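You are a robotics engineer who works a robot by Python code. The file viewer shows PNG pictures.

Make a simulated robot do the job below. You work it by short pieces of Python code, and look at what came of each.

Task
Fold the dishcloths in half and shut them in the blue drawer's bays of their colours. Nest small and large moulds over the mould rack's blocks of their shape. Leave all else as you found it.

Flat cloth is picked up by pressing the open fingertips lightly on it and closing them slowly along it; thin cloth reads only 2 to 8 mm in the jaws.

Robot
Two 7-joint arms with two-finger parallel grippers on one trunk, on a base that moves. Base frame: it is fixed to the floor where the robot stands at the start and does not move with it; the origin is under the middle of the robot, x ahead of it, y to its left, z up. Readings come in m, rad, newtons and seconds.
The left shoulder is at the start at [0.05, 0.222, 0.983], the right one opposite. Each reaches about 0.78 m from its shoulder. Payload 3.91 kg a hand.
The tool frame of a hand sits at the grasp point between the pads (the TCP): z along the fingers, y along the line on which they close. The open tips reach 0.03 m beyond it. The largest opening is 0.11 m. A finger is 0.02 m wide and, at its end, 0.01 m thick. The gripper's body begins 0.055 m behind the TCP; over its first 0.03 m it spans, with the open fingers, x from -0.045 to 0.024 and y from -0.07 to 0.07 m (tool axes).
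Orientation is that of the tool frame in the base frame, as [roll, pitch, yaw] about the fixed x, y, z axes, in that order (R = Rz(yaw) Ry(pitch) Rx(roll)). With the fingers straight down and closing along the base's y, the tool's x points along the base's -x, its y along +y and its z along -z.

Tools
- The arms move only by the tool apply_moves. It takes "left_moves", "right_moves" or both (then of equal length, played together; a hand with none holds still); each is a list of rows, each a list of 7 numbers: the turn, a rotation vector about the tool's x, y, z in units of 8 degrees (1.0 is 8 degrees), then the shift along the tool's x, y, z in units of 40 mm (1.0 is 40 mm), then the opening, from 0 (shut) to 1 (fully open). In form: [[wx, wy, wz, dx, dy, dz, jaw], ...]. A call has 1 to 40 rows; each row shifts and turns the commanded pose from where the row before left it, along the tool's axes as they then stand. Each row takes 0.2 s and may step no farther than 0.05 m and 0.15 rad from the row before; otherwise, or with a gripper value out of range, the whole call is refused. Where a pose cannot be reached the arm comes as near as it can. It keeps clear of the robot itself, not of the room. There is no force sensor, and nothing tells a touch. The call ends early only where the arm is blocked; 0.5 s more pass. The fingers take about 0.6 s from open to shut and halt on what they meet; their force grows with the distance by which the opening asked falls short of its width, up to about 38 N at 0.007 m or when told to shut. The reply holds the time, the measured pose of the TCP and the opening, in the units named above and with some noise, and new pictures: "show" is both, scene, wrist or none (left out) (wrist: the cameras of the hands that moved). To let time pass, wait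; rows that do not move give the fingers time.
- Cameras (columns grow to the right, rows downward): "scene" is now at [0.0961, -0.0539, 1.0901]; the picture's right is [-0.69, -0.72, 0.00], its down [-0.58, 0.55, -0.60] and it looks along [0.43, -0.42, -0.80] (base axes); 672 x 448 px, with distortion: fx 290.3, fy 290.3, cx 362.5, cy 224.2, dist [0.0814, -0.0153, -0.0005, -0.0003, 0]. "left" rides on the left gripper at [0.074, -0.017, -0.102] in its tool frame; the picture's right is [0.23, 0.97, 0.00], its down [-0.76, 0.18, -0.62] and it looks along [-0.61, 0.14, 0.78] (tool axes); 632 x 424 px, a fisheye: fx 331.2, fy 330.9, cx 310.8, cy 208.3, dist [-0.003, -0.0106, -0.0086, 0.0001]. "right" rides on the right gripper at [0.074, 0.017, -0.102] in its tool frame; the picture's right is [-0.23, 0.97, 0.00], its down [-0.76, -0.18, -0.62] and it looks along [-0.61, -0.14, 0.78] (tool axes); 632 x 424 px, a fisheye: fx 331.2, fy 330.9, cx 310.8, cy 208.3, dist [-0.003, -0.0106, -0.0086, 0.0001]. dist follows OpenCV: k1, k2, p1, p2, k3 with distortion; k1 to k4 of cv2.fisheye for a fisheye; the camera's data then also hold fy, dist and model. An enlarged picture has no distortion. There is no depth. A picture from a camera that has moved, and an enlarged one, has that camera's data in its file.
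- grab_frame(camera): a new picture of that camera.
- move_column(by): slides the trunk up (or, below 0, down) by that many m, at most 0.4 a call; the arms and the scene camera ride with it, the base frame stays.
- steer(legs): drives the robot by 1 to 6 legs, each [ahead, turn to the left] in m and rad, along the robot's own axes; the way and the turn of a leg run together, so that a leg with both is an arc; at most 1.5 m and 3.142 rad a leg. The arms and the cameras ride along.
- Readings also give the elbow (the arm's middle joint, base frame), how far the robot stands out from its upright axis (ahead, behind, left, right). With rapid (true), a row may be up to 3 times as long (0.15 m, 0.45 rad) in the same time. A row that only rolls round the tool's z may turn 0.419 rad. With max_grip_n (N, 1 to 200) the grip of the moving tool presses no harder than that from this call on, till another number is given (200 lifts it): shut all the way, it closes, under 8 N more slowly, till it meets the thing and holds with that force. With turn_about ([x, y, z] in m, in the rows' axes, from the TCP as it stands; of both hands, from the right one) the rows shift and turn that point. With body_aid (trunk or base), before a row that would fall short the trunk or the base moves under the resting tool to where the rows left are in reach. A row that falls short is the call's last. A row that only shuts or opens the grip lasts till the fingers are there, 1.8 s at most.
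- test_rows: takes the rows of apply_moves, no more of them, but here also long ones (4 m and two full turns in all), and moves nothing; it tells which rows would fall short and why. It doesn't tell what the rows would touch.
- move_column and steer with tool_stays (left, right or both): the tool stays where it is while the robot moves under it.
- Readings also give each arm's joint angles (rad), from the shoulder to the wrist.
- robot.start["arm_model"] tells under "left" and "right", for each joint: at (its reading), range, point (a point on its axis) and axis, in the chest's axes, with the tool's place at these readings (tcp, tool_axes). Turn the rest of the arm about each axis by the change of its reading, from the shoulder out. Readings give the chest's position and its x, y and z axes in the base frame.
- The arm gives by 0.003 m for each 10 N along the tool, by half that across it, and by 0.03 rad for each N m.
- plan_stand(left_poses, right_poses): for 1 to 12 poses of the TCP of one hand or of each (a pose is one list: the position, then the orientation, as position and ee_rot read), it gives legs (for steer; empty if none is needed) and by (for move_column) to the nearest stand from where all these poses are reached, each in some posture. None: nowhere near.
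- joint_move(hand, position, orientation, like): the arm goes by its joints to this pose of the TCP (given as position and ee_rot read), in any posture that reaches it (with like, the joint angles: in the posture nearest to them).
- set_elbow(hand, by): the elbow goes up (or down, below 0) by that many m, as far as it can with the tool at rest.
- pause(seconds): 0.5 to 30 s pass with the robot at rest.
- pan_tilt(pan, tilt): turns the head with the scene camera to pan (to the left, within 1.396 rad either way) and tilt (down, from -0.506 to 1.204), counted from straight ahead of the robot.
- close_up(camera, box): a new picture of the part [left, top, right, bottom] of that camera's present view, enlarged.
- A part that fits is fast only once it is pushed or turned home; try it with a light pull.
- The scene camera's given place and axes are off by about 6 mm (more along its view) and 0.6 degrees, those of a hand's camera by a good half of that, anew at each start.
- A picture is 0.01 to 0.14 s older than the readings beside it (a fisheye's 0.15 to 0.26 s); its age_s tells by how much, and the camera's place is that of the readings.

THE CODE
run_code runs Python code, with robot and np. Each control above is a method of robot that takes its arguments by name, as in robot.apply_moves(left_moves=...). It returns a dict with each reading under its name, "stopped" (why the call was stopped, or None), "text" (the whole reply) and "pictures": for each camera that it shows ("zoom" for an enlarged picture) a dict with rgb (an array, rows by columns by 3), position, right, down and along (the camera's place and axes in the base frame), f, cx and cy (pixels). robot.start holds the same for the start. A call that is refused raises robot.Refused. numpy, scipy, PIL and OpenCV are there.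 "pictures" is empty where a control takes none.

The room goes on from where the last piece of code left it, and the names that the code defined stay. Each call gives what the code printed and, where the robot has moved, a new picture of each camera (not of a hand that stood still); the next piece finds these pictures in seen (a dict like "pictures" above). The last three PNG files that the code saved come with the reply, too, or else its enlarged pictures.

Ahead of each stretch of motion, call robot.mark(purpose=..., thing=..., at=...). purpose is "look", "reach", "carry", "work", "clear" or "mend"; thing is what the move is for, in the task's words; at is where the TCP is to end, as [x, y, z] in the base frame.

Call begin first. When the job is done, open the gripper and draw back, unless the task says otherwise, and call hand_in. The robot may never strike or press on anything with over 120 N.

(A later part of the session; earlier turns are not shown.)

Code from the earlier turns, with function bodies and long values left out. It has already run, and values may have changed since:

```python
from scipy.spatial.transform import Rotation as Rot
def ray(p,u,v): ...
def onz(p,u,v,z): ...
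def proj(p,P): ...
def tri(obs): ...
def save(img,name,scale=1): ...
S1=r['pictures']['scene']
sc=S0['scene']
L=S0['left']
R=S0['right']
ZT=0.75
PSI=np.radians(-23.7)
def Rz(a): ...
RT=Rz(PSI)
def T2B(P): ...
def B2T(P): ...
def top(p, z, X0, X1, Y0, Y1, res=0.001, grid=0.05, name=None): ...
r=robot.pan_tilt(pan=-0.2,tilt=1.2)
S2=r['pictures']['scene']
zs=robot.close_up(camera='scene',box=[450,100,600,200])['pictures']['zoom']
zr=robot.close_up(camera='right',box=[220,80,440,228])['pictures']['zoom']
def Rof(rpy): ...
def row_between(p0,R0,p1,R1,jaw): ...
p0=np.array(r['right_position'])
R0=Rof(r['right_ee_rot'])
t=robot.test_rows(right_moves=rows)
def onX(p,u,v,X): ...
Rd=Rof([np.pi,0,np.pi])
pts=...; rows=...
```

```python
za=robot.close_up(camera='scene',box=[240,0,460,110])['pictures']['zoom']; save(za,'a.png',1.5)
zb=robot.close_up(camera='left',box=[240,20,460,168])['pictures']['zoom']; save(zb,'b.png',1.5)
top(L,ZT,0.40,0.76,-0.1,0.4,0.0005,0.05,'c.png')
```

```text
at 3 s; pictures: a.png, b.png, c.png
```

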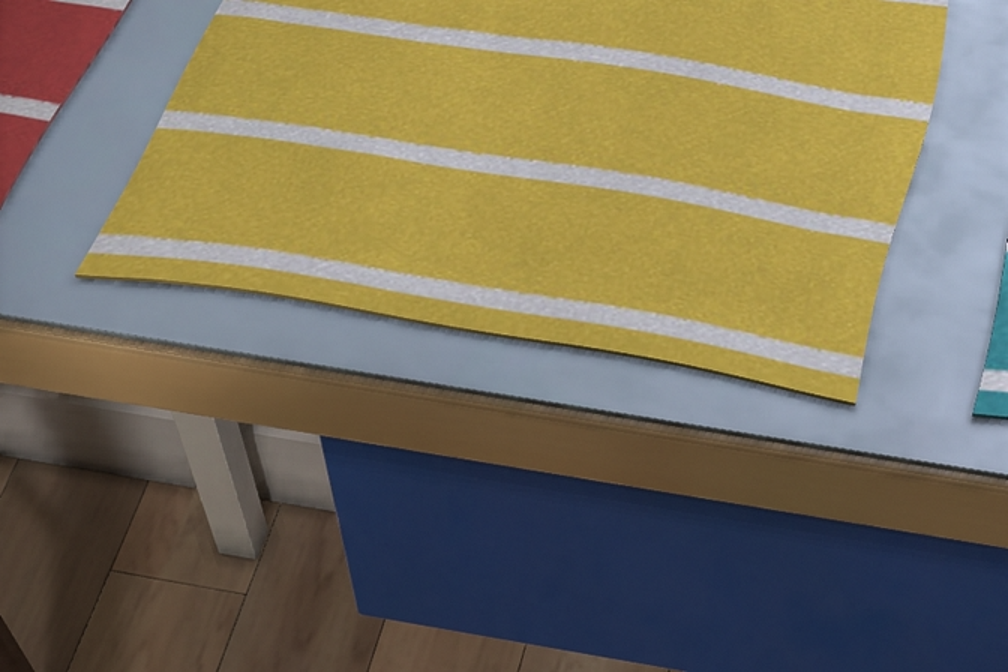

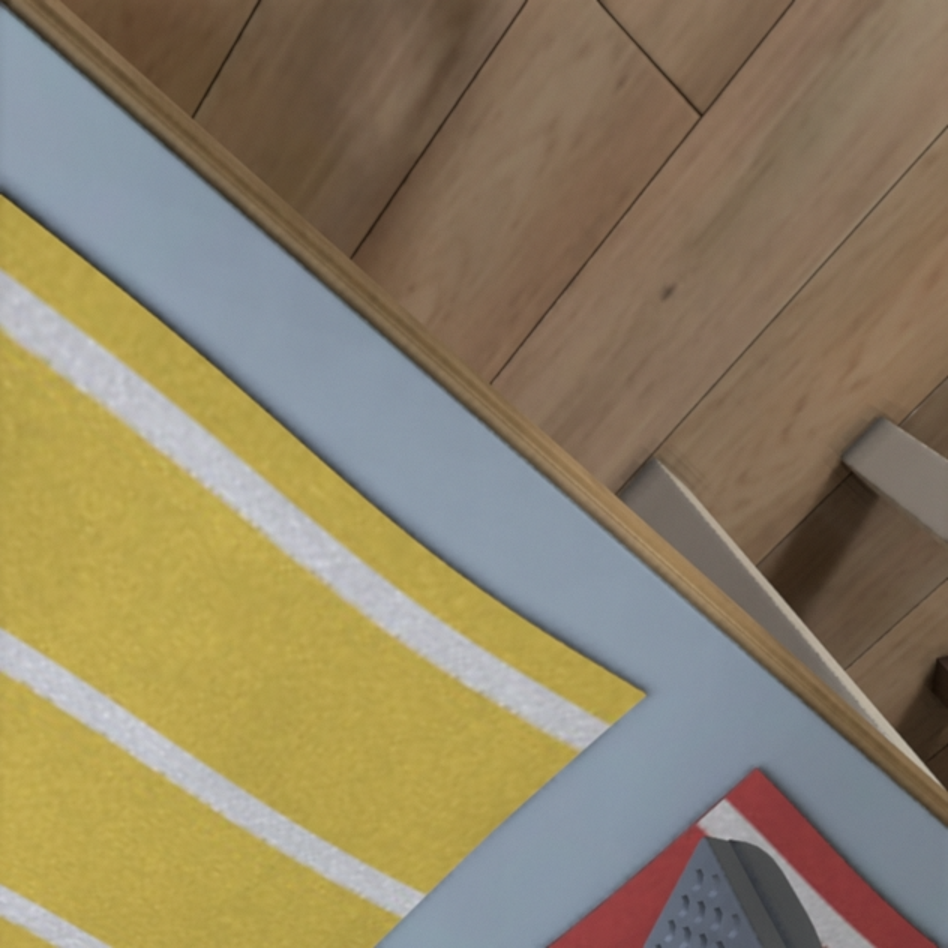

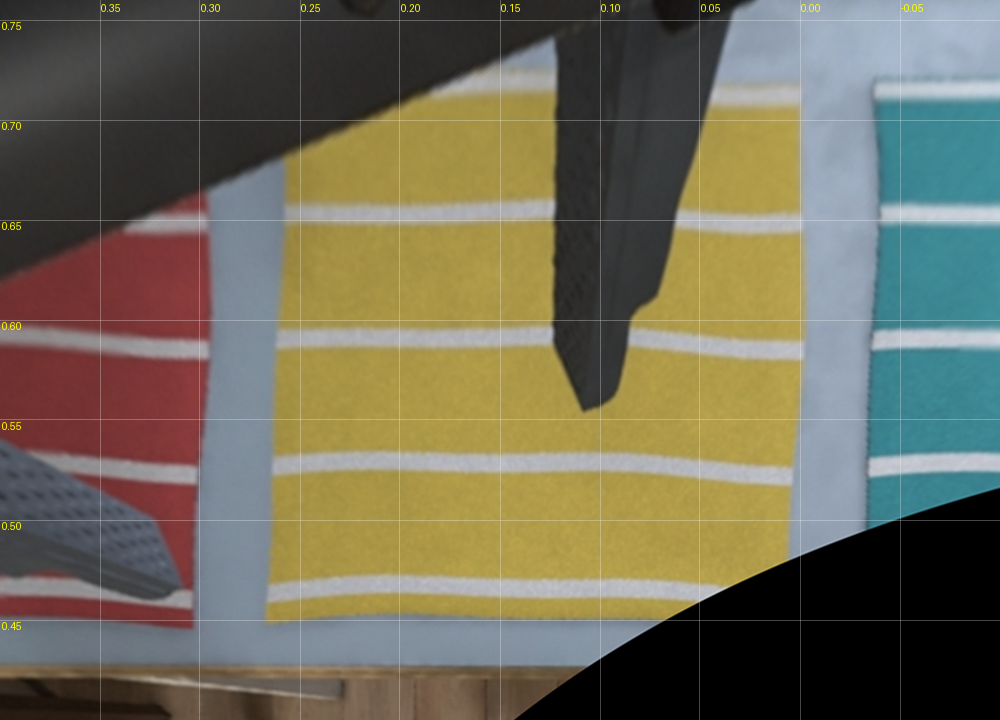

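```python
AM=robot.start['arm_model']
def fk(hand,q,full=False):
    m=AM[hand]; R_=np.eye(3); t=np.zeros(3); ax=[];pt=[]
    for i in range(7):
        a=np.array(m['axis'][i]); a=a/np.linalg.norm(a); p=np.array(m['point'][i])
        ax.append(R_@a); pt.append(R_@p+t)
        Ri=Rot.from_rotvec(a*(q[i]-m['at'][i])).as_matrix()
        t=R_@(p-Ri@p)+t; R_=R_@Ri
    P=R_@np.array(m['tcp'])+t; Rt=R_@np.array(m['tool_axes']).T
    return (P,Rt,np.array(ax),np.array(pt)) if full else (P,Rt)
def ik(hand,P,Rt,q0,it=80):
    q=np.array(q0,float); rg=np.array(AM[hand]['range'])
    for k in range(it):
        p,R_,ax,pt=fk(hand,q,True)
        e=np.r_[P-p,0.3*Rot.from_matrix(Rt@R_.T).as_rotvec()]
        if np.linalg.norm(e)<2e-4: break
        J=np.vstack([np.cross(ax,p-pt).T,0.3*ax.T])
        dq=J.T@np.linalg.solve(J@J.T+1e-4*np.eye(6),e)
        hit=((q<=rg[:,0]+1e-6)&(dq<0))|((q>=rg[:,1]-1e-6)&(dq>0))
        if hit.any():
            J[:,hit]=0; dq=J.T@np.linalg.solve(J@J.T+1e-4*np.eye(6),e)
        dq*=min(1,0.3/np.abs(dq).max()); q=np.clip(q+dq,rg[:,0],rg[:,1])
    return q,np.linalg.norm(e)
ST=dict(r)
def upd(res):
    for k,v in res.items():
        if k not in('pictures','text'): ST[k]=v
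    return res
def base():
    x,y,h=ST['robot x, y, heading']; p=B2T([x,y,0]); return np.array([p[0],p[1],np.degrees(h-PSI)])
def meas(h): return B2T(ST[h+'_position']), RT.T@Rof(ST[h+'_ee_rot'])
def ori(yaw=0,tilt=0,roll=0):
    # table frame. fingers down, closing along Y; yaw about Z (deg); tilt>0: fingers lean forward (about closing axis)
    return Rz(np.radians(yaw))@Rot.from_euler('y',-np.radians(tilt)).as_matrix()@Rot.from_euler('x',np.radians(roll)).as_matrix()@Rd
print(ori(0,30)[:,2], base(), meas('left')[0],meas('right')[0])
for h in ('left','right'): print(fk(h,ST[h+'_joint angles'])[0]+ST['chest position'],ST[h+'_position'])
o,d=ray(L,586,236); o=B2T(o);d=B2T(d)
for z in (0.6,0.7,0.75,0.8,0.85): print('cart corner',o+d*(z-o[2])/d[2])
o,d=ray(S1,40,110); o=B2T(o);d=B2T(d)
for Y in (0.7,0.8,0.9,1.0): print('tub top',o+d*(Y-o[1])/d[1])
print(B2T(onz(L,455,81,0)),B2T(onz(S1,256,373,0)),B2T(onz(S1,304,359,0)))
```

```text
[ 0.5    0.    -0.866] [ 0.0014  0.0008 23.7573] [0.4588 0.1728 0.9051] [ 0.3593 -0.1838  0.8042]
[ 0.4892 -0.0269  0.9038] [0.4896, -0.0262, 0.9051]
[ 0.2542 -0.3132  0.8045] [0.2551, -0.3127, 0.8042]
cart corner [0.3411 0.8802 0.6   ]
cart corner [0.3556 0.6948 0.7   ]
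cart corner [0.3628 0.602  0.75  ]
cart corner [0.37   0.5093 0.8   ]
cart corner [0.3773 0.4166 0.85  ]
tub top [0.2465 0.7    0.9437]
tub top [0.2675 0.8    0.9178]
tub top [0.2886 0.9    0.8918]
tub top [0.3097 1.     0.8658]
[0.3309 0.6655 0.    ] [0.3128 0.6458 0.    ] [0.4401 0.5312 0.    ]
at 3 s; pictures: none, as the robot has not moved
```

```python
from scipy.interpolate import PchipInterpolator
CMD={h:list(meas(h))+[1.0] for h in ('left','right')}
def sync(h=None):
    for k in ([h] if h else ('left','right')):
        CMD[k][0],CMD[k][1]=meas(k)
TIP=0.03
def tipw(P,R_,jaw): return (np.array(P,float)-TIP*R_[:,2],R_,jaw)   # waypoint given by the fingertips
def curve(start,wps,smooth=True):
    pts=[start]+list(wps); P=np.array([w[0] for w in pts]); J=np.array([w[2] for w in pts]); Rs=[w[1] for w in pts]
    n=len(pts); u=np.arange(n)
    rv=[Rot.from_matrix(Rs[i].T@Rs[i+1]).as_rotvec() for i in range(n-1)]
    f=PchipInterpolator(u,P,axis=0) if (smooth and n>2) else None
    def at(t):
        i=min(int(t),n-2); a=t-i
        p=f(t) if f is not None else P[i]*(1-a)+P[i+1]*a
        return p,Rs[i]@Rot.from_rotvec(rv[i]*a).as_matrix(),J[i]*(1-a)+J[i+1]*a
    return at,n-1
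def plan(wl=None,wr=None,step=0.04,rstep=0.13,jstep=0.5,smooth=True,start=None,steps=None):
    start=start or CMD
    W={h:w for h,w in (('left',wl),('right',wr)) if w}
    C={h:curve(tuple(start[h]),w,smooth) for h,w in W.items()}
    ns=max(c[1] for c in C.values()); ts=np.linspace(0,1,60*ns+1); cost=np.zeros(len(ts)-1)
    for h,(at,n) in C.items():
        S=[at(t*n) for t in ts]
        for i in range(len(ts)-1):
            st=steps[min(int((ts[i]+1e-9)*len(steps)),len(steps)-1)] if steps else step
            c=max(np.linalg.norm(S[i+1][0]-S[i][0])/st,np.linalg.norm(Rot.from_matrix(S[i][1].T@S[i+1][1]).as_rotvec())/rstep,abs(S[i+1][2]-S[i][2])/jstep)
            cost[i]=max(cost[i],c)
    cum=np.r_[0,np.cumsum(cost+1e-9)]; N=max(1,int(np.ceil(cum[-1]-1e-3)))
    tt=np.interp(np.linspace(0,cum[-1],N+1),cum,ts)
    return {h:[at(t*n) for t in tt] for h,(at,n) in C.items()}
def rows_of(ps): return [row_between(ps[i][0],ps[i][1],ps[i+1][0],ps[i+1][1],float(np.clip(ps[i+1][2],0,1))) for i in range(len(ps)-1)]
def cat(*pls):
    out={}
    for h in pls[0]:
        out[h]=list(pls[0][h])
        for p in pls[1:]: out[h]+=list(p[h][1:])
    return out
def ends(pl): 
    s={h:list(CMD[h]) for h in CMD}; s.update({h:list(v[-1]) for h,v in pl.items()}); return s
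def report(hs=('left','right')):
    for h in hs:
        p,R_=meas(h); print(h,'tcp',p,'tip',p+TIP*R_[:,2],'err mm',((p-CMD[h][0])*1000).round(1),'rot deg',np.degrees(Rot.from_matrix(R_@CMD[h][1].T).as_rotvec()).round(1),'open',ST[h+'_opening'])
def run(pl,show=None,quiet=False,**kw):
    N=len(next(iter(pl.values())))-1; k=int(np.ceil(N/40)); sz=int(np.ceil(N/k))
    for a in range(0,N,sz):
        sub={h:v[a:a+sz+1] for h,v in pl.items()}
        args={h+'_moves':rows_of(v) for h,v in sub.items()}
        if show and a+sz>=N: args['show']=show
        res=upd(robot.apply_moves(**args,**kw))
        for h,v in sub.items(): CMD[h]=list(v[-1])
        if res['stopped']:
            print('STOPPED',res['stopped']); print(res['text']); break
    extra=[l for l in res['text'].split('\n') if not any(l.startswith(s) for s in('time','left_','right_','trunk travel','robot x','stands out','chest','head pan'))]
    if extra: print(extra)
    if not quiet: print('rows',N,'t',res['time']); report(pl.keys())
    return res
def test(pl,thin=1):
    N=len(next(iter(pl.values())))-1; k=max(thin,int(np.ceil(N/39))); idx=list(range(0,N,k))+[N]
    return robot.test_rows(**{h+'_moves':rows_of([v[i] for i in idx]) for h,v in pl.items()})['text']
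def virt(w,stand,dz):
    # pose w (table frame) as seen from a stand (X,Y,heading deg), trunk dz higher -> same pose relative to the robot now
    b=base(); M=Rz(np.radians(b[2]-stand[2]))
    return (M@(w[0]-np.array([stand[0],stand[1],dz]))+np.array([b[0],b[1],0]),M@w[1],w[2])
def vtest(wl,wr,stand,dz):
    a={}
    for h,w in (('left',wl),('right',wr)):
        if w: a[h+'_moves']=rows_of([tuple(CMD[h])]+[virt(x,stand,dz) for x in w])
    return robot.test_rows(**a)['text']
def mark(purpose,thing,P): robot.mark(purpose=purpose,thing=thing,at=[round(float(x),4) for x in T2B(P)])
def foldw(Y,t0=5,t1=45):
    return [tipw([0.6,Y,0.92],ori(0,t0),0.5),tipw([0.705,Y,0.80],ori(0,t0),0.5),tipw([0.705,Y,0.75],ori(0,t0),0.5),tipw([0.66,Y,0.81],ori(0,t0+8),0),tipw([0.583,Y,0.85],ori(0,(t0+t1)/2),0),tipw([0.51,Y,0.81],ori(0,t1-5),0),tipw([0.46,Y,0.762],ori(0,t1),0)]
for stand in [(0.14,0.28,0),(0.18,0.28,0),(0.22,0.26,0)]:
  for dz in (0.0,0.1):
    for Yc in (0.43,0.135):
        print(stand,dz,Yc,vtest(foldw(Yc+0.09),foldw(Yc-0.09),stand,dz)[:330])
```

```text
(0.14, 0.28, 0) 0.0 0.43 left hand would fall short: row 6, 7 (row 6: joint 4 at its end (1 is at the shoulder); short by 0.027 m and 0.07 rad; the last pose is in reach with the trunk moved by 0.15 m; with body_aid the robot looks for a place from which the rows are in reach)
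(0.14, 0.28, 0) 0.0 0.135 right hand would fall short: row 6, 7 (row 6: joint 4 at its end (1 is at the shoulder); short by 0.027 m and 0.07 rad; the last pose is in reach with the trunk moved by 0.15 m; with body_aid the robot looks for a place from which the rows are in reach)
(0.14, 0.28, 0) 0.1 0.43 left hand would fall short: row 6, 7 (row 6: joint 4 at its end (1 is at the shoulder); short by 0.009 m and 0.017 rad; the last pose is in reach with the trunk moved by 0.05 m; with body_aid the robot looks for a place from which the rows are in reach)
(0.14, 0.28, 0) 0.1 0.135 right hand would fall short: row 6, 7 (row 6: joint 4 at its end (1 is at the shoulder); short by 0.011 m and 0.035 rad; the last pose is in reach with the trunk moved by 0.05 m; with body_aid the robot looks for a place from which the rows are in reach)
(0.18, 0.28, 0) 0.0 0.43 left hand would fall short: row 6, 7 (row 6: joint 4 at its end (1 is at the shoulder); short by 0.055 m and 0.175 rad; the last pose is in reach with the trunk moved by 0.15 m; with body_aid the robot looks for a place from which the rows are in reach)
right hand would fall short: row 7 (row 7: the arm would meet the robot's bo
(0.18, 0.28, 0) 0.0 0.135 left hand would fall short: row 7 (row 7: the arm would meet the robot's body; short by 0.012 m and 0.017 rad; the last pose is in reach with the trunk moved by 0.05 m; with body_aid the robot looks for a place from which the rows are in reach)
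right hand would fall short: row 6, 7 (row 6: joint 4 at its end (1 is at the shoulde
(0.18, 0.28, 0) 0.1 0.43 left hand would fall short: row 6, 7 (row 6: joint 4 at its end (1 is at the shoulder); short by 0.05 m and 0.157 rad; the last pose is in reach with the trunk moved by 0.05 m; with body_aid the robot looks for a place from which the rows are in reach)
right hand would fall short: row 7 (row 7: the arm would meet the robot's bod
(0.18, 0.28, 0) 0.1 0.135 left hand would fall short: row 7 (row 7: the arm would meet the robot's body; short by 0.009 m and 0.017 rad; the last pose is in reach with the trunk moved by -0.05 m; with body_aid the robot looks for a place from which the rows are in reach)
right hand would fall short: row 6, 7 (row 6: joint 4 at its end (1 is at the should
(0.22, 0.26, 0) 0.0 0.43 left hand would fall short: row 6, 7 (row 6: joint 4 at its end (1 is at the shoulder); short by 0.08 m and 0.244 rad; the last pose is in reach with the trunk moved by 0.15 m; with body_aid the robot looks for a place from which the rows are in reach)
right hand would fall short: row 7 (row 7: the arm would meet the robot's bod
(0.22, 0.26, 0) 0.0 0.135 left hand would fall short: row 7 (row 7: the arm would meet the robot's body; short by 0.057 m and 0.052 rad; no clear posture reaches the last pose from here; it does with the base -0.1 m ahead and 0.0 to the left; it does with the tool turned by [-0.262, 0.367, -0.262] rad about the base axes; with body_aid the robot looks fo
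(0.22, 0.26, 0) 0.1 0.43 left hand would fall short: row 6, 7 (row 6: joint 4 at its end (1 is at the shoulder); short by 0.082 m and 0.244 rad; the last pose is in reach with the trunk moved by 0.05 m; with body_aid the robot looks for a place from which the rows are in reach)
right hand would fall short: row 7 (row 7: the arm would meet the robot's bo
(0.22, 0.26, 0) 0.1 0.135 left hand would fall short: row 7 (row 7: the arm would meet the robot's body; short by 0.042 m and 0.035 rad; no clear posture reaches the last pose from here; it does with the base -0.1 m ahead and 0.0 to the left; with body_aid the robot looks for a place from which the rows are in reach)
right hand would fall short: row 6, 7
at 3 s; pictures: scene
```

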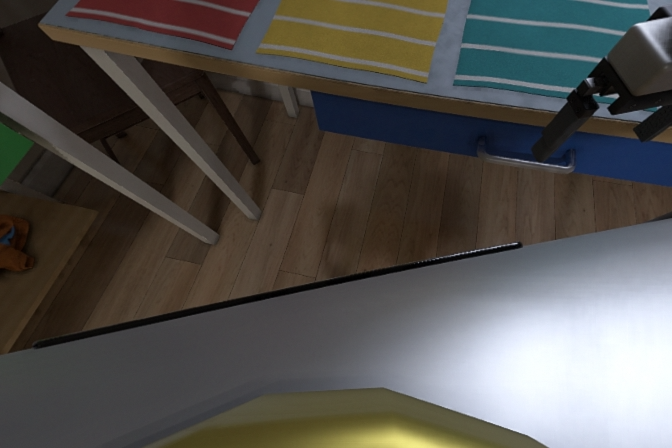

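```python
print([onz(S2,u,v,z).round(3) for u,v in [(0,352),(150,320),(300,287),(520,243)] for z in (0.1,0.3)])
for stand,dz in [((0.135,0.27,0),0.12),((0.135,0.27,3),0.12)]:
    for Yc in (0.43,0.135):
        print(stand,dz,Yc,vtest(foldw(Yc+0.09,5,40),foldw(Yc-0.09,5,40),stand,dz)[:330])
```

```text
[array([0.291, 1.004, 0.1  ]), array([0.251, 0.795, 0.3  ]), array([0.289, 0.614, 0.1  ]), array([0.25 , 0.485, 0.3  ]), array([0.292, 0.159, 0.1  ]), array([0.252, 0.124, 0.3  ]), array([ 0.292, -0.603,  0.1  ]), array([ 0.252, -0.481,  0.3  ])]
(0.135, 0.27, 0) 0.12 0.43 right hand would fall short: row 3 (row 3: joint 2 at its end (1 is at the shoulder); short by 0.049 m and 0.0 rad; another posture of the arm reaches the last pose; with body_aid the robot looks for a place from which the rows are in reach)
(0.135, 0.27, 0) 0.12 0.135 every row is in reach
(0.135, 0.27, 3) 0.12 0.43 every row is in reach
(0.135, 0.27, 3) 0.12 0.135 left hand would fall short: row 3 (row 3: joint 2 at its end (1 is at the shoulder); short by 0.037 m and 0.0 rad; another posture of the arm reaches the last pose; with body_aid the robot looks for a place from which the rows are in reach)
right hand would fall short: row 7 (row 7: joint 4 at its end (1 is at the shoulder); sho
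at 3 s; pictures: scene
```

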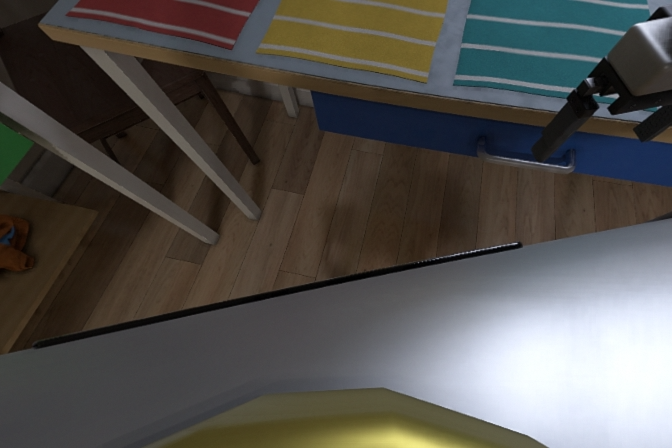

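```python
for stand,dz,Yc in [((0.14,0.27,10),0.12,0.43),((0.14,0.27,16),0.12,0.43),((0.14,0.27,-6),0.12,0.135),((0.14,0.27,-12),0.12,0.135),((0.13,0.27,12),0.1,0.43),((0.13,0.27,-10),0.1,0.135)]:
        print(stand,dz,Yc,vtest(foldw(Yc+0.09,5,40),foldw(Yc-0.09,5,40),stand,dz)[:330])
```

```text
(0.14, 0.27, 10) 0.12 0.43 every row is in reach
(0.14, 0.27, 16) 0.12 0.43 every row is in reach
(0.14, 0.27, -6) 0.12 0.135 every row is in reach
(0.14, 0.27, -12) 0.12 0.135 every row is in reach
(0.13, 0.27, 12) 0.1 0.43 every row is in reach
(0.13, 0.27, -10) 0.1 0.135 every row is in reach
at 3 s; pictures: scene
```

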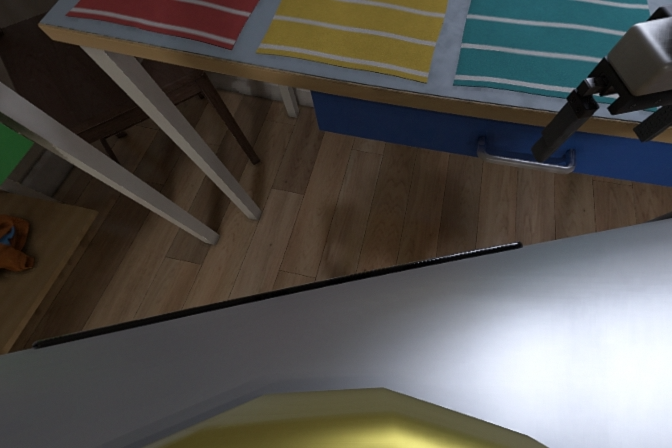

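```python
def wrap(a): return (a+180)%360-180
def ride(fn):
    # keep the commanded poses in step with a base or trunk move
    res=upd(fn()); sync()
    if res['stopped']: print('STOPPED',res['stopped'])
    return res
def goto(X,Y,H,back=False):
    b=base(); d=np.array([X-b[0],Y-b[1]]); dist=np.linalg.norm(d); a=np.degrees(np.arctan2(d[1],d[0]))
    if back: a=wrap(a+180); dist=-dist
    legs=[[0,float(np.radians(wrap(a-b[2])))],[float(dist),0],[0,float(np.radians(wrap(H-a)))]]
    legs=[l for l in legs if abs(l[0])+abs(l[1])>0.005]
    res=ride(lambda:robot.steer(legs=legs)); print(legs,base()); return res
mark('reach','red dishcloth',[0.70,0.52,0.78])
res=ride(lambda:robot.move_column(by=0.12))
upd(robot.pan_tilt(pan=0.1,tilt=0.75))
res=goto(0.14,0.27,12); print(res['text'])
S3=res['pictures']['scene']
top(S3,ZT,0.3,1.1,-0.4,0.8,0.001,0.1,'a.png')
```

```text
[[0, 0.6806046958015952], [0.30276842271704163, 0], [0, -0.8858082182849316]] [ 0.1373  0.2623 12.0117]
time: 12.6
left_position: [0.7094, 0.0609, 1.0238]
left_ee_rot: [-3.141, -0.001, 2.938]
left_opening: 0.1099
left_joint angles: [1.52, -0.028, -1.056, 1.119, 1.279, -2.005, 1.072]
left_elbow: [0.6172, 0.3112, 1.0986]
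right_position: [0.4221, -0.1714, 0.9258]
right_ee_rot: [-3.141, 0.001, 2.934]
right_opening: 0.1098
right_joint angles: [0.401, 1.705, -0.394, 2.492, 1.653, -1.478, 0.866]
right_elbow: [0.1834, -0.3327, 1.1409]
trunk travel left (down, up): [-0.346, 0.137]
robot x, y, heading: [0.2312, 0.185, -0.204]
stands out: [0.537, 0.293, 0.293, 0.585]
chest position: [0.2349, 0.1869, 1.1035]
chest axes: [[0.9791, -0.2036, 0.0001], [0.2036, 0.9791, 0.0001], [-0.0001, 0.0, 1.0]]
head pan, tilt: [0.099, 0.752]
at 13 s; pictures: scene, right, left, a.png
```

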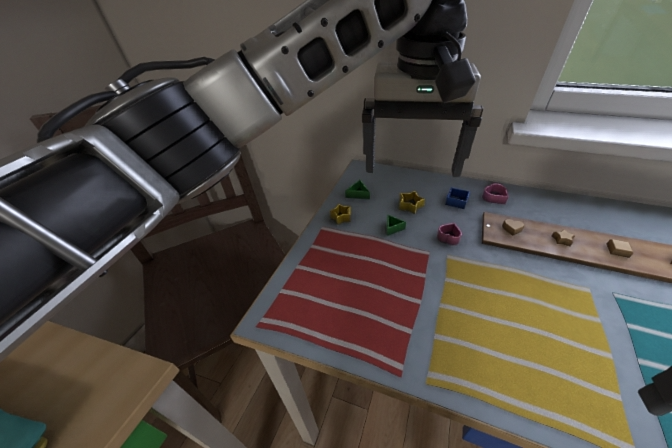

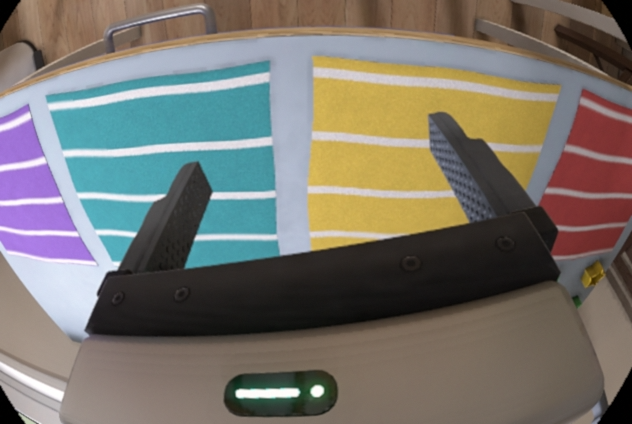

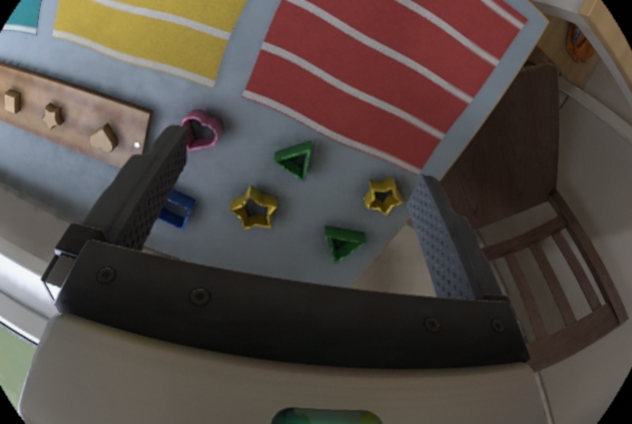

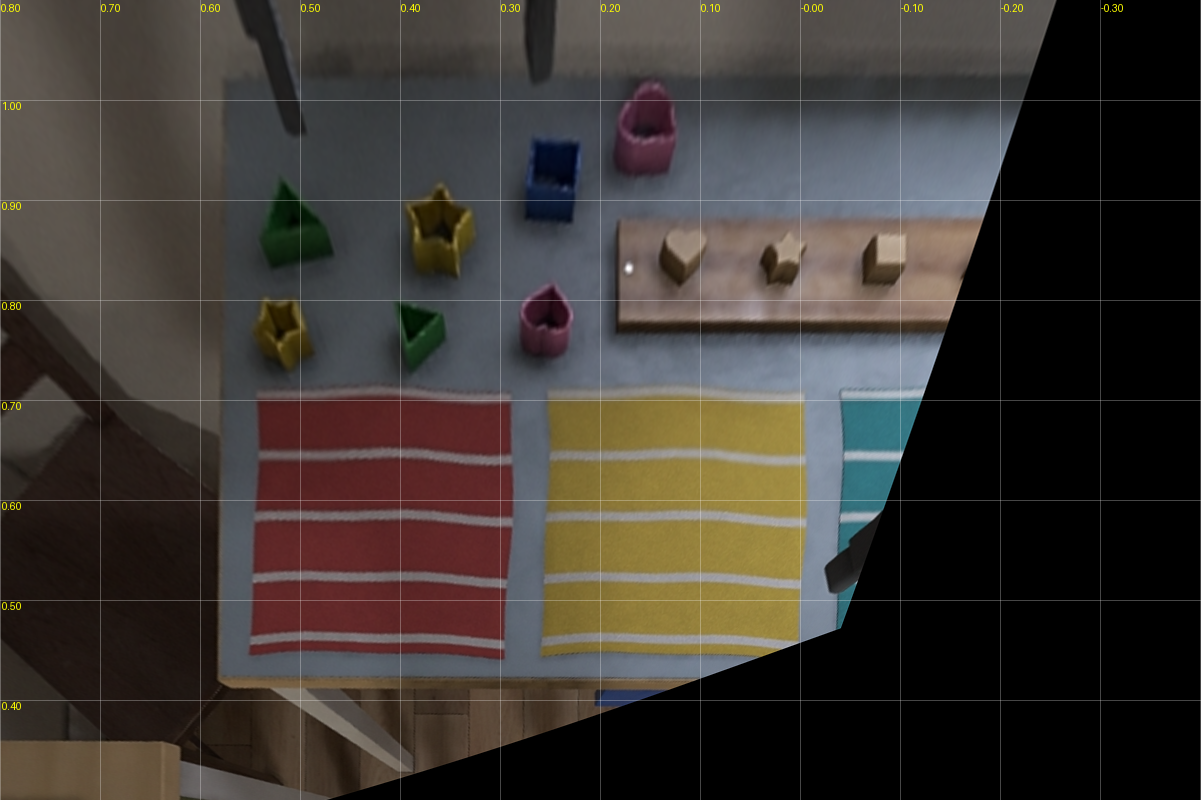

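```python
L3=seen['left'];R3=seen['right'];S3=seen['scene']
def zoom(cam,P,half,aspect=None):
    p=robot.grab_frame(camera=cam)['pictures'][cam]
    u,v=proj(p,T2B(P))[0]; H_,W_=p['rgb'].shape[:2]; a=aspect or (H_/W_ if cam=='scene' else 1.0)
    hw=half; hh=half*a
    u=np.clip(u,hw,W_-hw); v=np.clip(v,hh,H_-hh)
    return robot.close_up(camera=cam,box=[int(u-hw),int(v-hh),int(u+hw),int(v+hh)])['pictures']['zoom']
zs3=zoom('scene',[0.58,0.42,0.75],130); zl3=zoom('left',[0.62,0.42,0.75],160)
top(zs3,ZT,0.40,0.80,0.2,0.62,0.0005,0.05,'a.png'); top(L3,ZT,0.40,0.80,0.2,0.62,0.0005,0.05,'b.png'); top(R3,ZT,0.40,0.80,-0.05,0.45,0.0005,0.05,'c.png')
ML3=[zoom('left',[0.80,0.47,0.77],70),zoom('left',[0.85,0.28,0.77],70),zoom('left',[0.83,0.08,0.77],70)]
MS3=[zoom('scene',[0.82,0.45,0.77],65),zoom('scene',[0.86,0.22,0.77],65),zoom('scene',[0.83,0.03,0.77],75)]
```

```text
at 13 s; pictures: a.png, b.png, c.png
```

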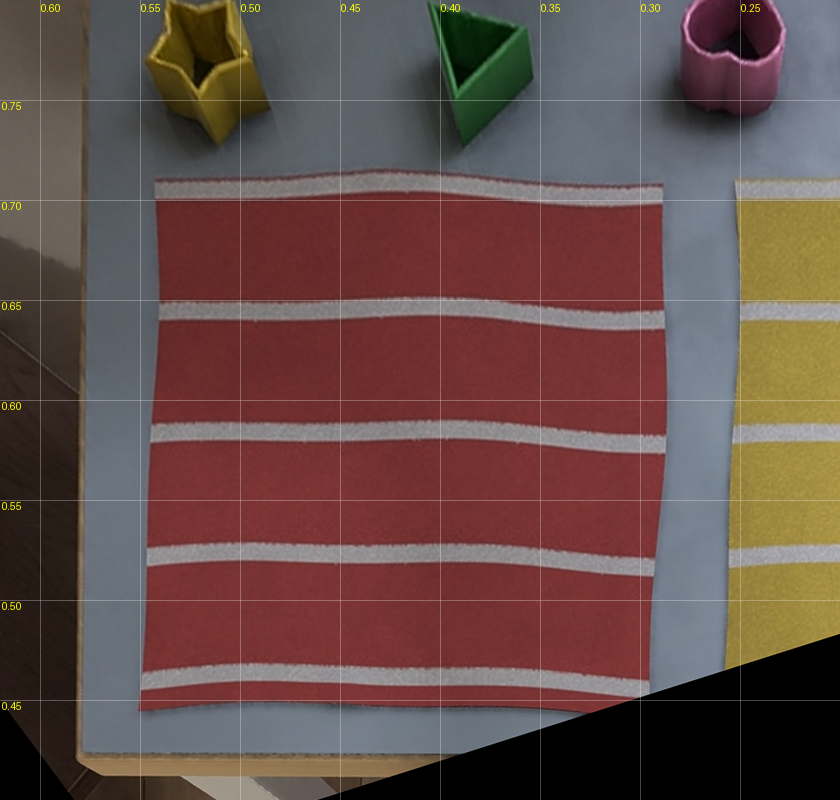

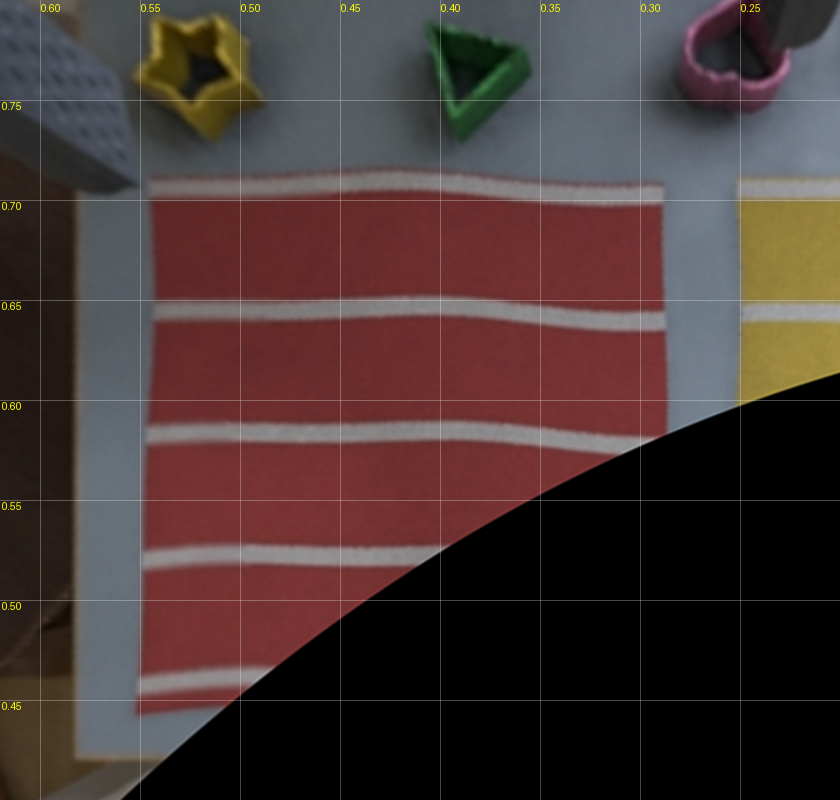

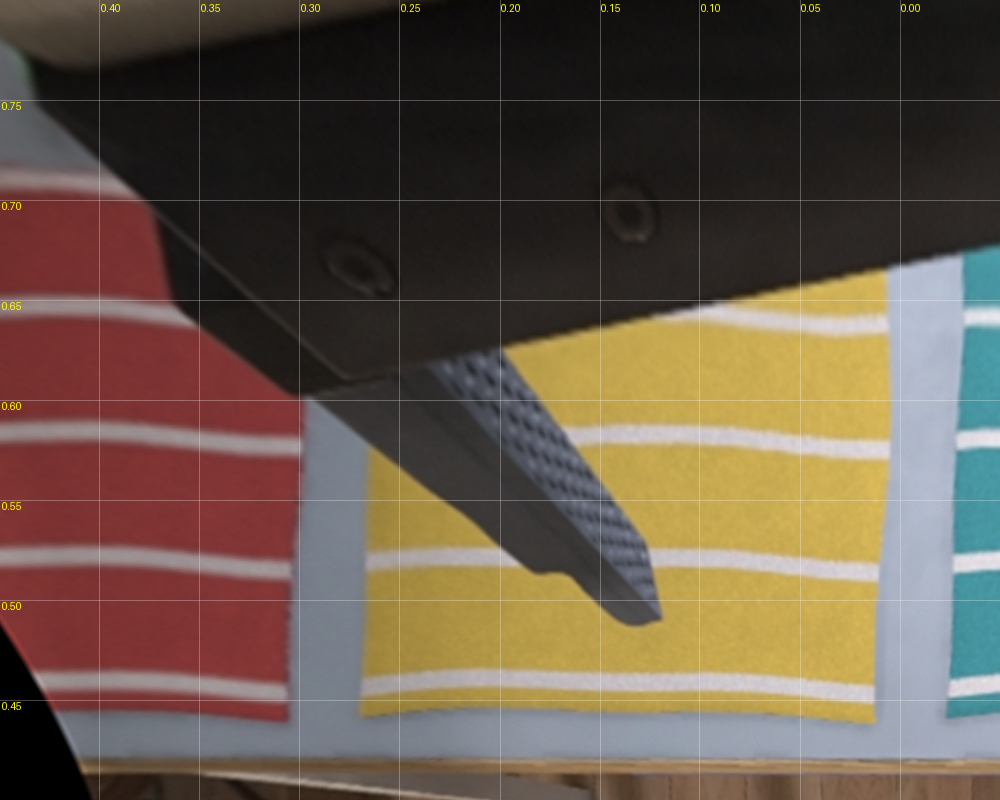

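```python
pl=plan([tipw([0.66,0.47,0.90],ori(4,3),0.6),tipw([0.695,0.508,0.81],ori(0,5),0.42)],
        [tipw([0.58,0.22,0.88],ori(4,3),0.6),tipw([0.693,0.330,0.81],ori(0,5),0.42)],step=0.045)
t=test(pl); print(t)
if 'every' in t:
    mark('reach','red dishcloth',[0.70,0.508,0.78])
    res=run(pl)
```

```text
every row is in reach
["left joints allow a turn about the tool's z of: [3.491, -2.618]", "right joints allow a turn about the tool's z of: [2.443, -4.014]"]
rows 10 t 15.4
left tcp [0.692  0.5079 0.8397] tip [0.6945 0.5079 0.8098] err mm [-0.4 -0.1 -0.2] rot deg [ 0.   0.2 -0.1] open 0.0459
right tcp [0.6898 0.3339 0.8375] tip [0.6923 0.3337 0.8076] err mm [-0.6  3.9 -2.4] rot deg [-0.4  0.1  0.1] open 0.0459
at 15 s; pictures: scene, right, left
```

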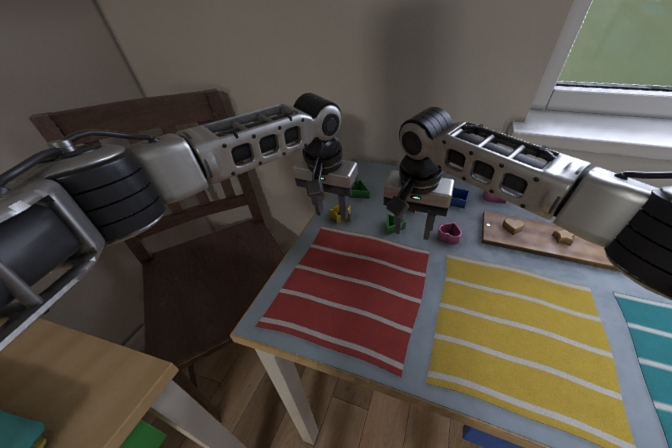

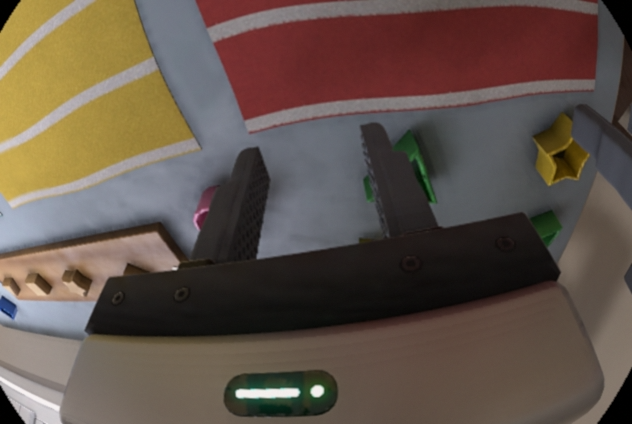

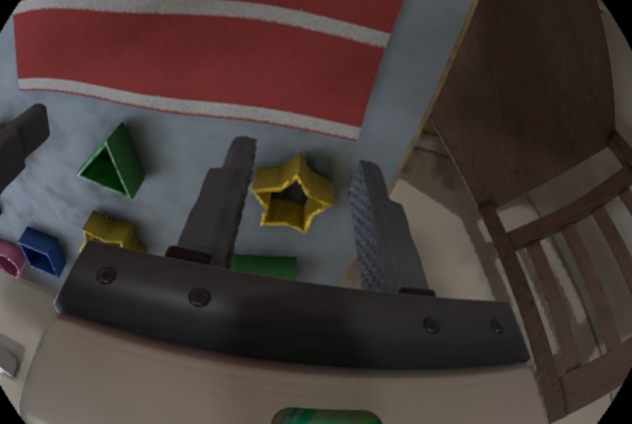

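```python
L4=seen['left'];R4=seen['right']
sync()
for nm,obs in [('FL',[(L4,358,140),(R4,596,91),(L3,421,171)]),('FR',[(L4,20,91),(R4,248,134),(L3,243,95)]),('yFL',[(R4,201,150),(L3,213,86)])]:
    X,e=tri(obs); print(nm,B2T(X),e,[B2T(onz(p,u,v,0.751))[:2] for p,u,v in obs])
# fingertip check against the model
for h,p in (('left',L4),('right',R4)):
    P,R_=meas(h); o=ST[h+'_opening']/2
    print(h,proj(p,T2B([P+R_@np.array([x,s*o,0.03]) for s in(-1,1) for x in (-0.005,0.005)])))
top(L4,0.751,0.62,0.80,0.25,0.60,0.0004,0.02,'a.png'); top(R4,0.751,0.62,0.80,0.22,0.57,0.0004,0.02,'b.png')
```

```text
FL [0.6995 0.5377 0.7658] [0.0043, 0.0022, 0.0022] [array([0.7127, 0.543 ]), array([0.7052, 0.5524]), array([0.703 , 0.5462])]
FR [0.7003 0.2909 0.762 ] [0.0041, 0.0049, 0.0008] [array([0.711 , 0.2755]), array([0.7006, 0.2884]), array([0.7055, 0.2899])]
yFL [0.7087 0.2502 0.745 ] [0.0018, 0.0018] [array([0.7035, 0.2531]), array([0.7081, 0.2516])]
left [[258.9137 157.6251]
 [262.1626 138.7536]
 [354.2155 176.3807]
 [360.5967 158.8636]]
right [[272.7621 178.6653]
 [266.5432 161.2547]
 [367.6789 159.9693]
 [364.617  141.2789]]
at 15 s; pictures: a.png, b.png
```

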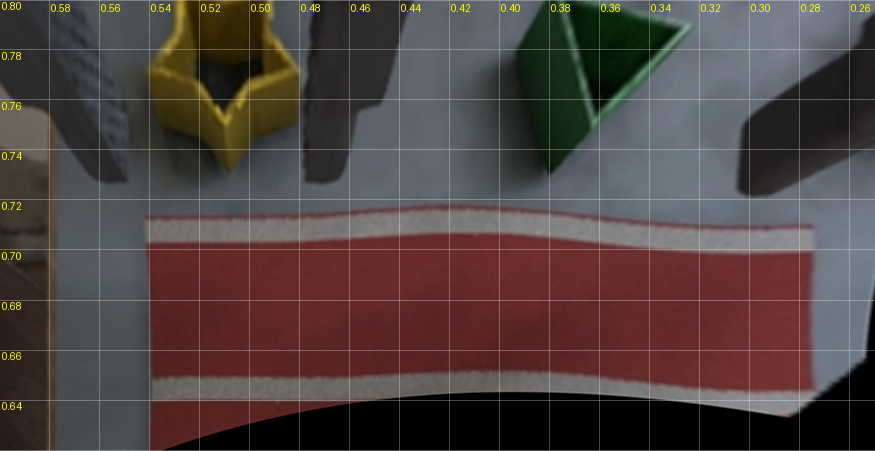

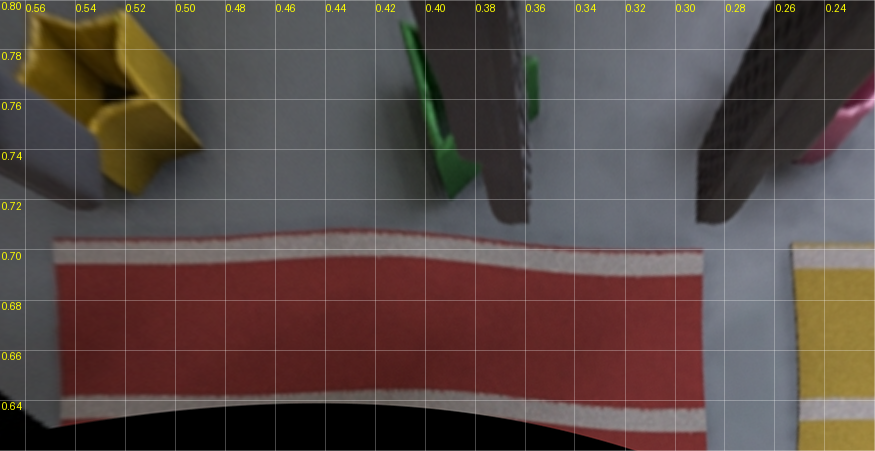

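```python
pl=plan([tipw([0.700,0.507,0.775],ori(0,5),0.42),tipw([0.701,0.507,0.754],ori(0,5),0.42)],
        [tipw([0.697,0.329,0.775],ori(0,5),0.42),tipw([0.698,0.329,0.754],ori(0,5),0.42)],steps=[0.03,0.012])
res=run(pl)
```

```text
["left joints allow a turn about the tool's z of: [3.316, -2.618]", "right joints allow a turn about the tool's z of: [2.094, -4.014]"]
rows 3 t 16.2
left tcp [0.6978 0.508  0.7915] tip [0.7005 0.508  0.7616] err mm [-0.6  1.   7.6] rot deg [ 0.1 -0.3 -0.1] open 0.0459
right tcp [0.6936 0.3267 0.7915] tip [0.6964 0.3268 0.7616] err mm [-1.8 -2.3  7.6] rot deg [ 0.1 -0.4  0. ] open 0.0459
at 16 s; pictures: scene, right, left
```

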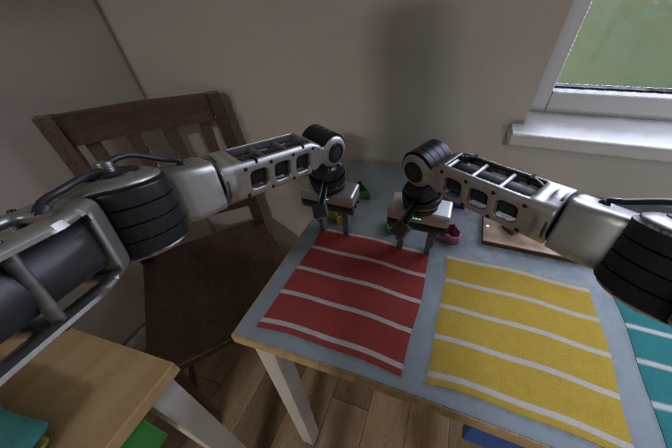

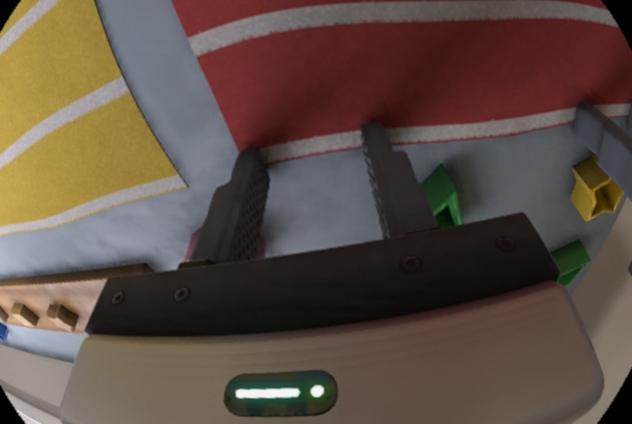

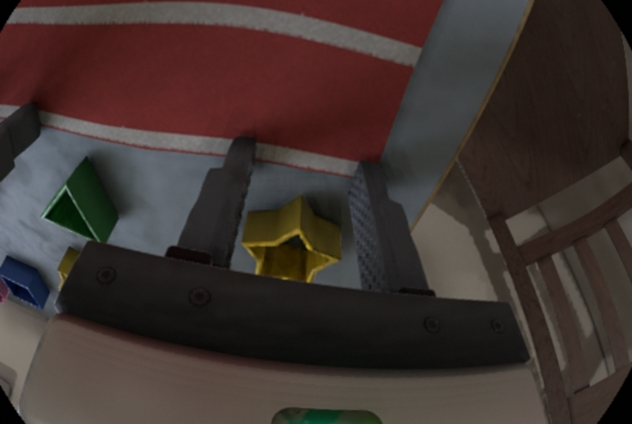

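```python
ZT=0.76
p1=plan([tipw([0.701,0.507,0.7598],ori(0,5),0.42)],[tipw([0.698,0.329,0.7598],ori(0,5),0.42)])
p2=plan([tipw([0.701,0.497,0.7598],ori(0,5),0.0)],[tipw([0.698,0.339,0.7598],ori(0,5),0.0)],jstep=0.05,start=ends(p1))
pl=cat(p1,p2)
for h in pl: pl[h]+= [pl[h][-1]]
print(test(pl))
mark('reach','red dishcloth',[0.70,0.497,0.79])
res=run(pl)
za=zoom('left',[0.70,0.497,0.77],110); zb=zoom('right',[0.70,0.339,0.77],110); zc=zoom('scene',[0.70,0.42,0.77],90)
```

```text
every row is in reach
["left joints allow a turn about the tool's z of: [3.316, -2.618]", "right joints allow a turn about the tool's z of: [2.094, -4.014]"]
rows 11 t 18.5
left tcp [0.6997 0.4994 0.7927] tip [0.7026 0.4995 0.7628] err mm [1.3 2.4 3. ] rot deg [ 0.2 -0.5  0.3] open 0.0021
right tcp [0.6944 0.3335 0.7929] tip [0.697 0.334 0.763] err mm [-1.  -5.5  3.2] rot deg [0.8 0.1 0.1] open 0.0019
at 19 s; pictures: scene, right, left, 073_zoom.png, 075_zoom.png, 077_zoom.png
```

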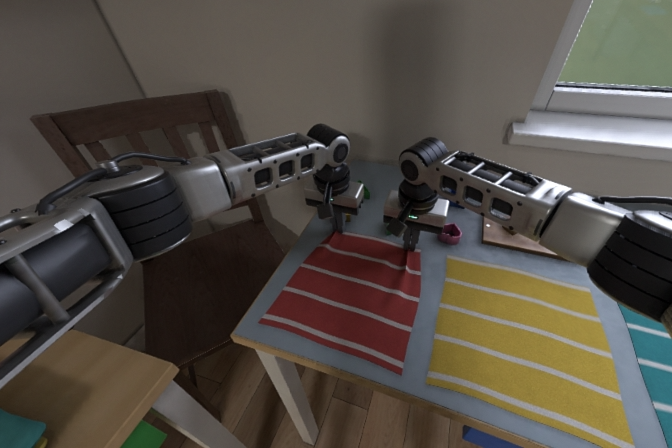

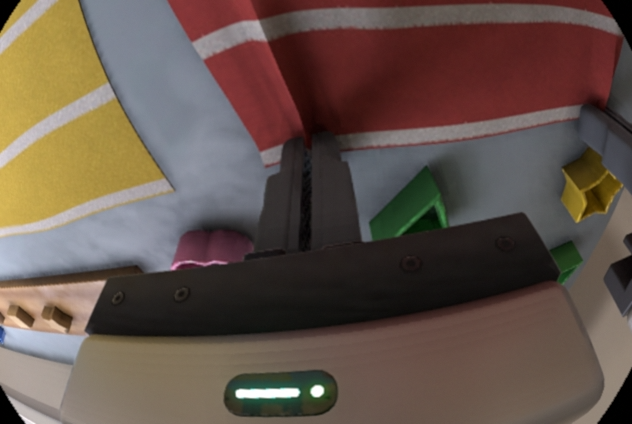

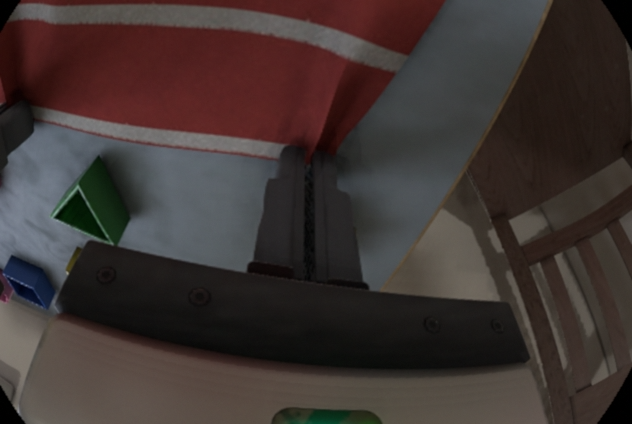

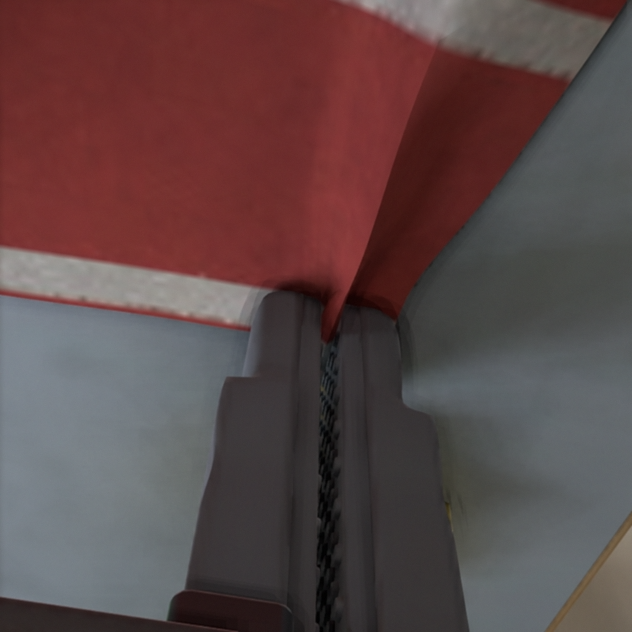

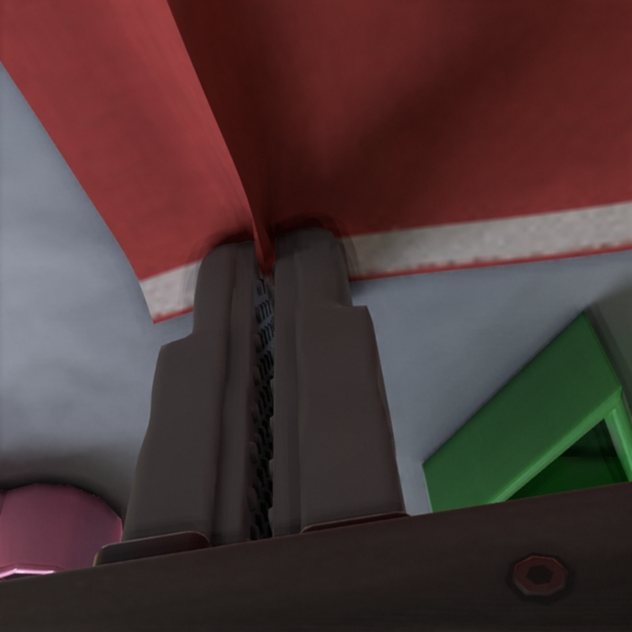

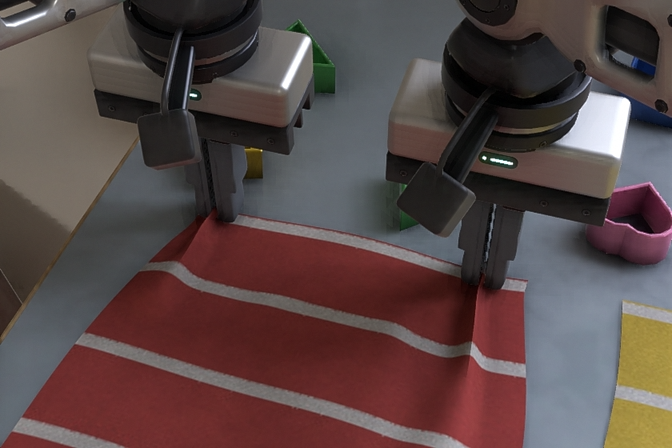

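```python
def arc(Y0,Y1,X0,X1,t0,t1,fr,zend=0.775):
    W=[]
    for a,z in fr:
        W.append(tipw([X0+(X1-X0)*a,Y0+(Y1-Y0)*a,z],ori(0,t0+(t1-t0)*a),0.0))
    return W
fr=[(0.08,0.797),(0.28,0.843),(0.5,0.858),(0.72,0.843)]
pl=plan(arc(0.499,0.506,0.701,0.448,5,40,fr),arc(0.337,0.344,0.698,0.445,5,40,fr),step=0.025)
print(test(pl))
mark('work','red dishcloth',[0.43,0.506,0.80])
res=run(pl)
zc=zoom('scene',[0.55,0.42,0.79],130)
```

```text
every row is in reach
["left joints allow a turn about the tool's z of: [4.712, -2.967]", "right joints allow a turn about the tool's z of: [1.222, -5.411]"]
rows 10 t 21.0
left tcp [0.5049 0.502  0.8688] tip [0.5201 0.5017 0.8429] err mm [ 1.2 -2.1 -0.1] rot deg [-0.3 -0.2 -0.4] open 0.0021
right tcp [0.4992 0.3386 0.8729] tip [0.5144 0.3389 0.847 ] err mm [-1.6 -3.4  4. ] rot deg [ 0.7 -0.2  0. ] open 0.0019
at 21 s; pictures: scene, right, left, 082_zoom.png
```

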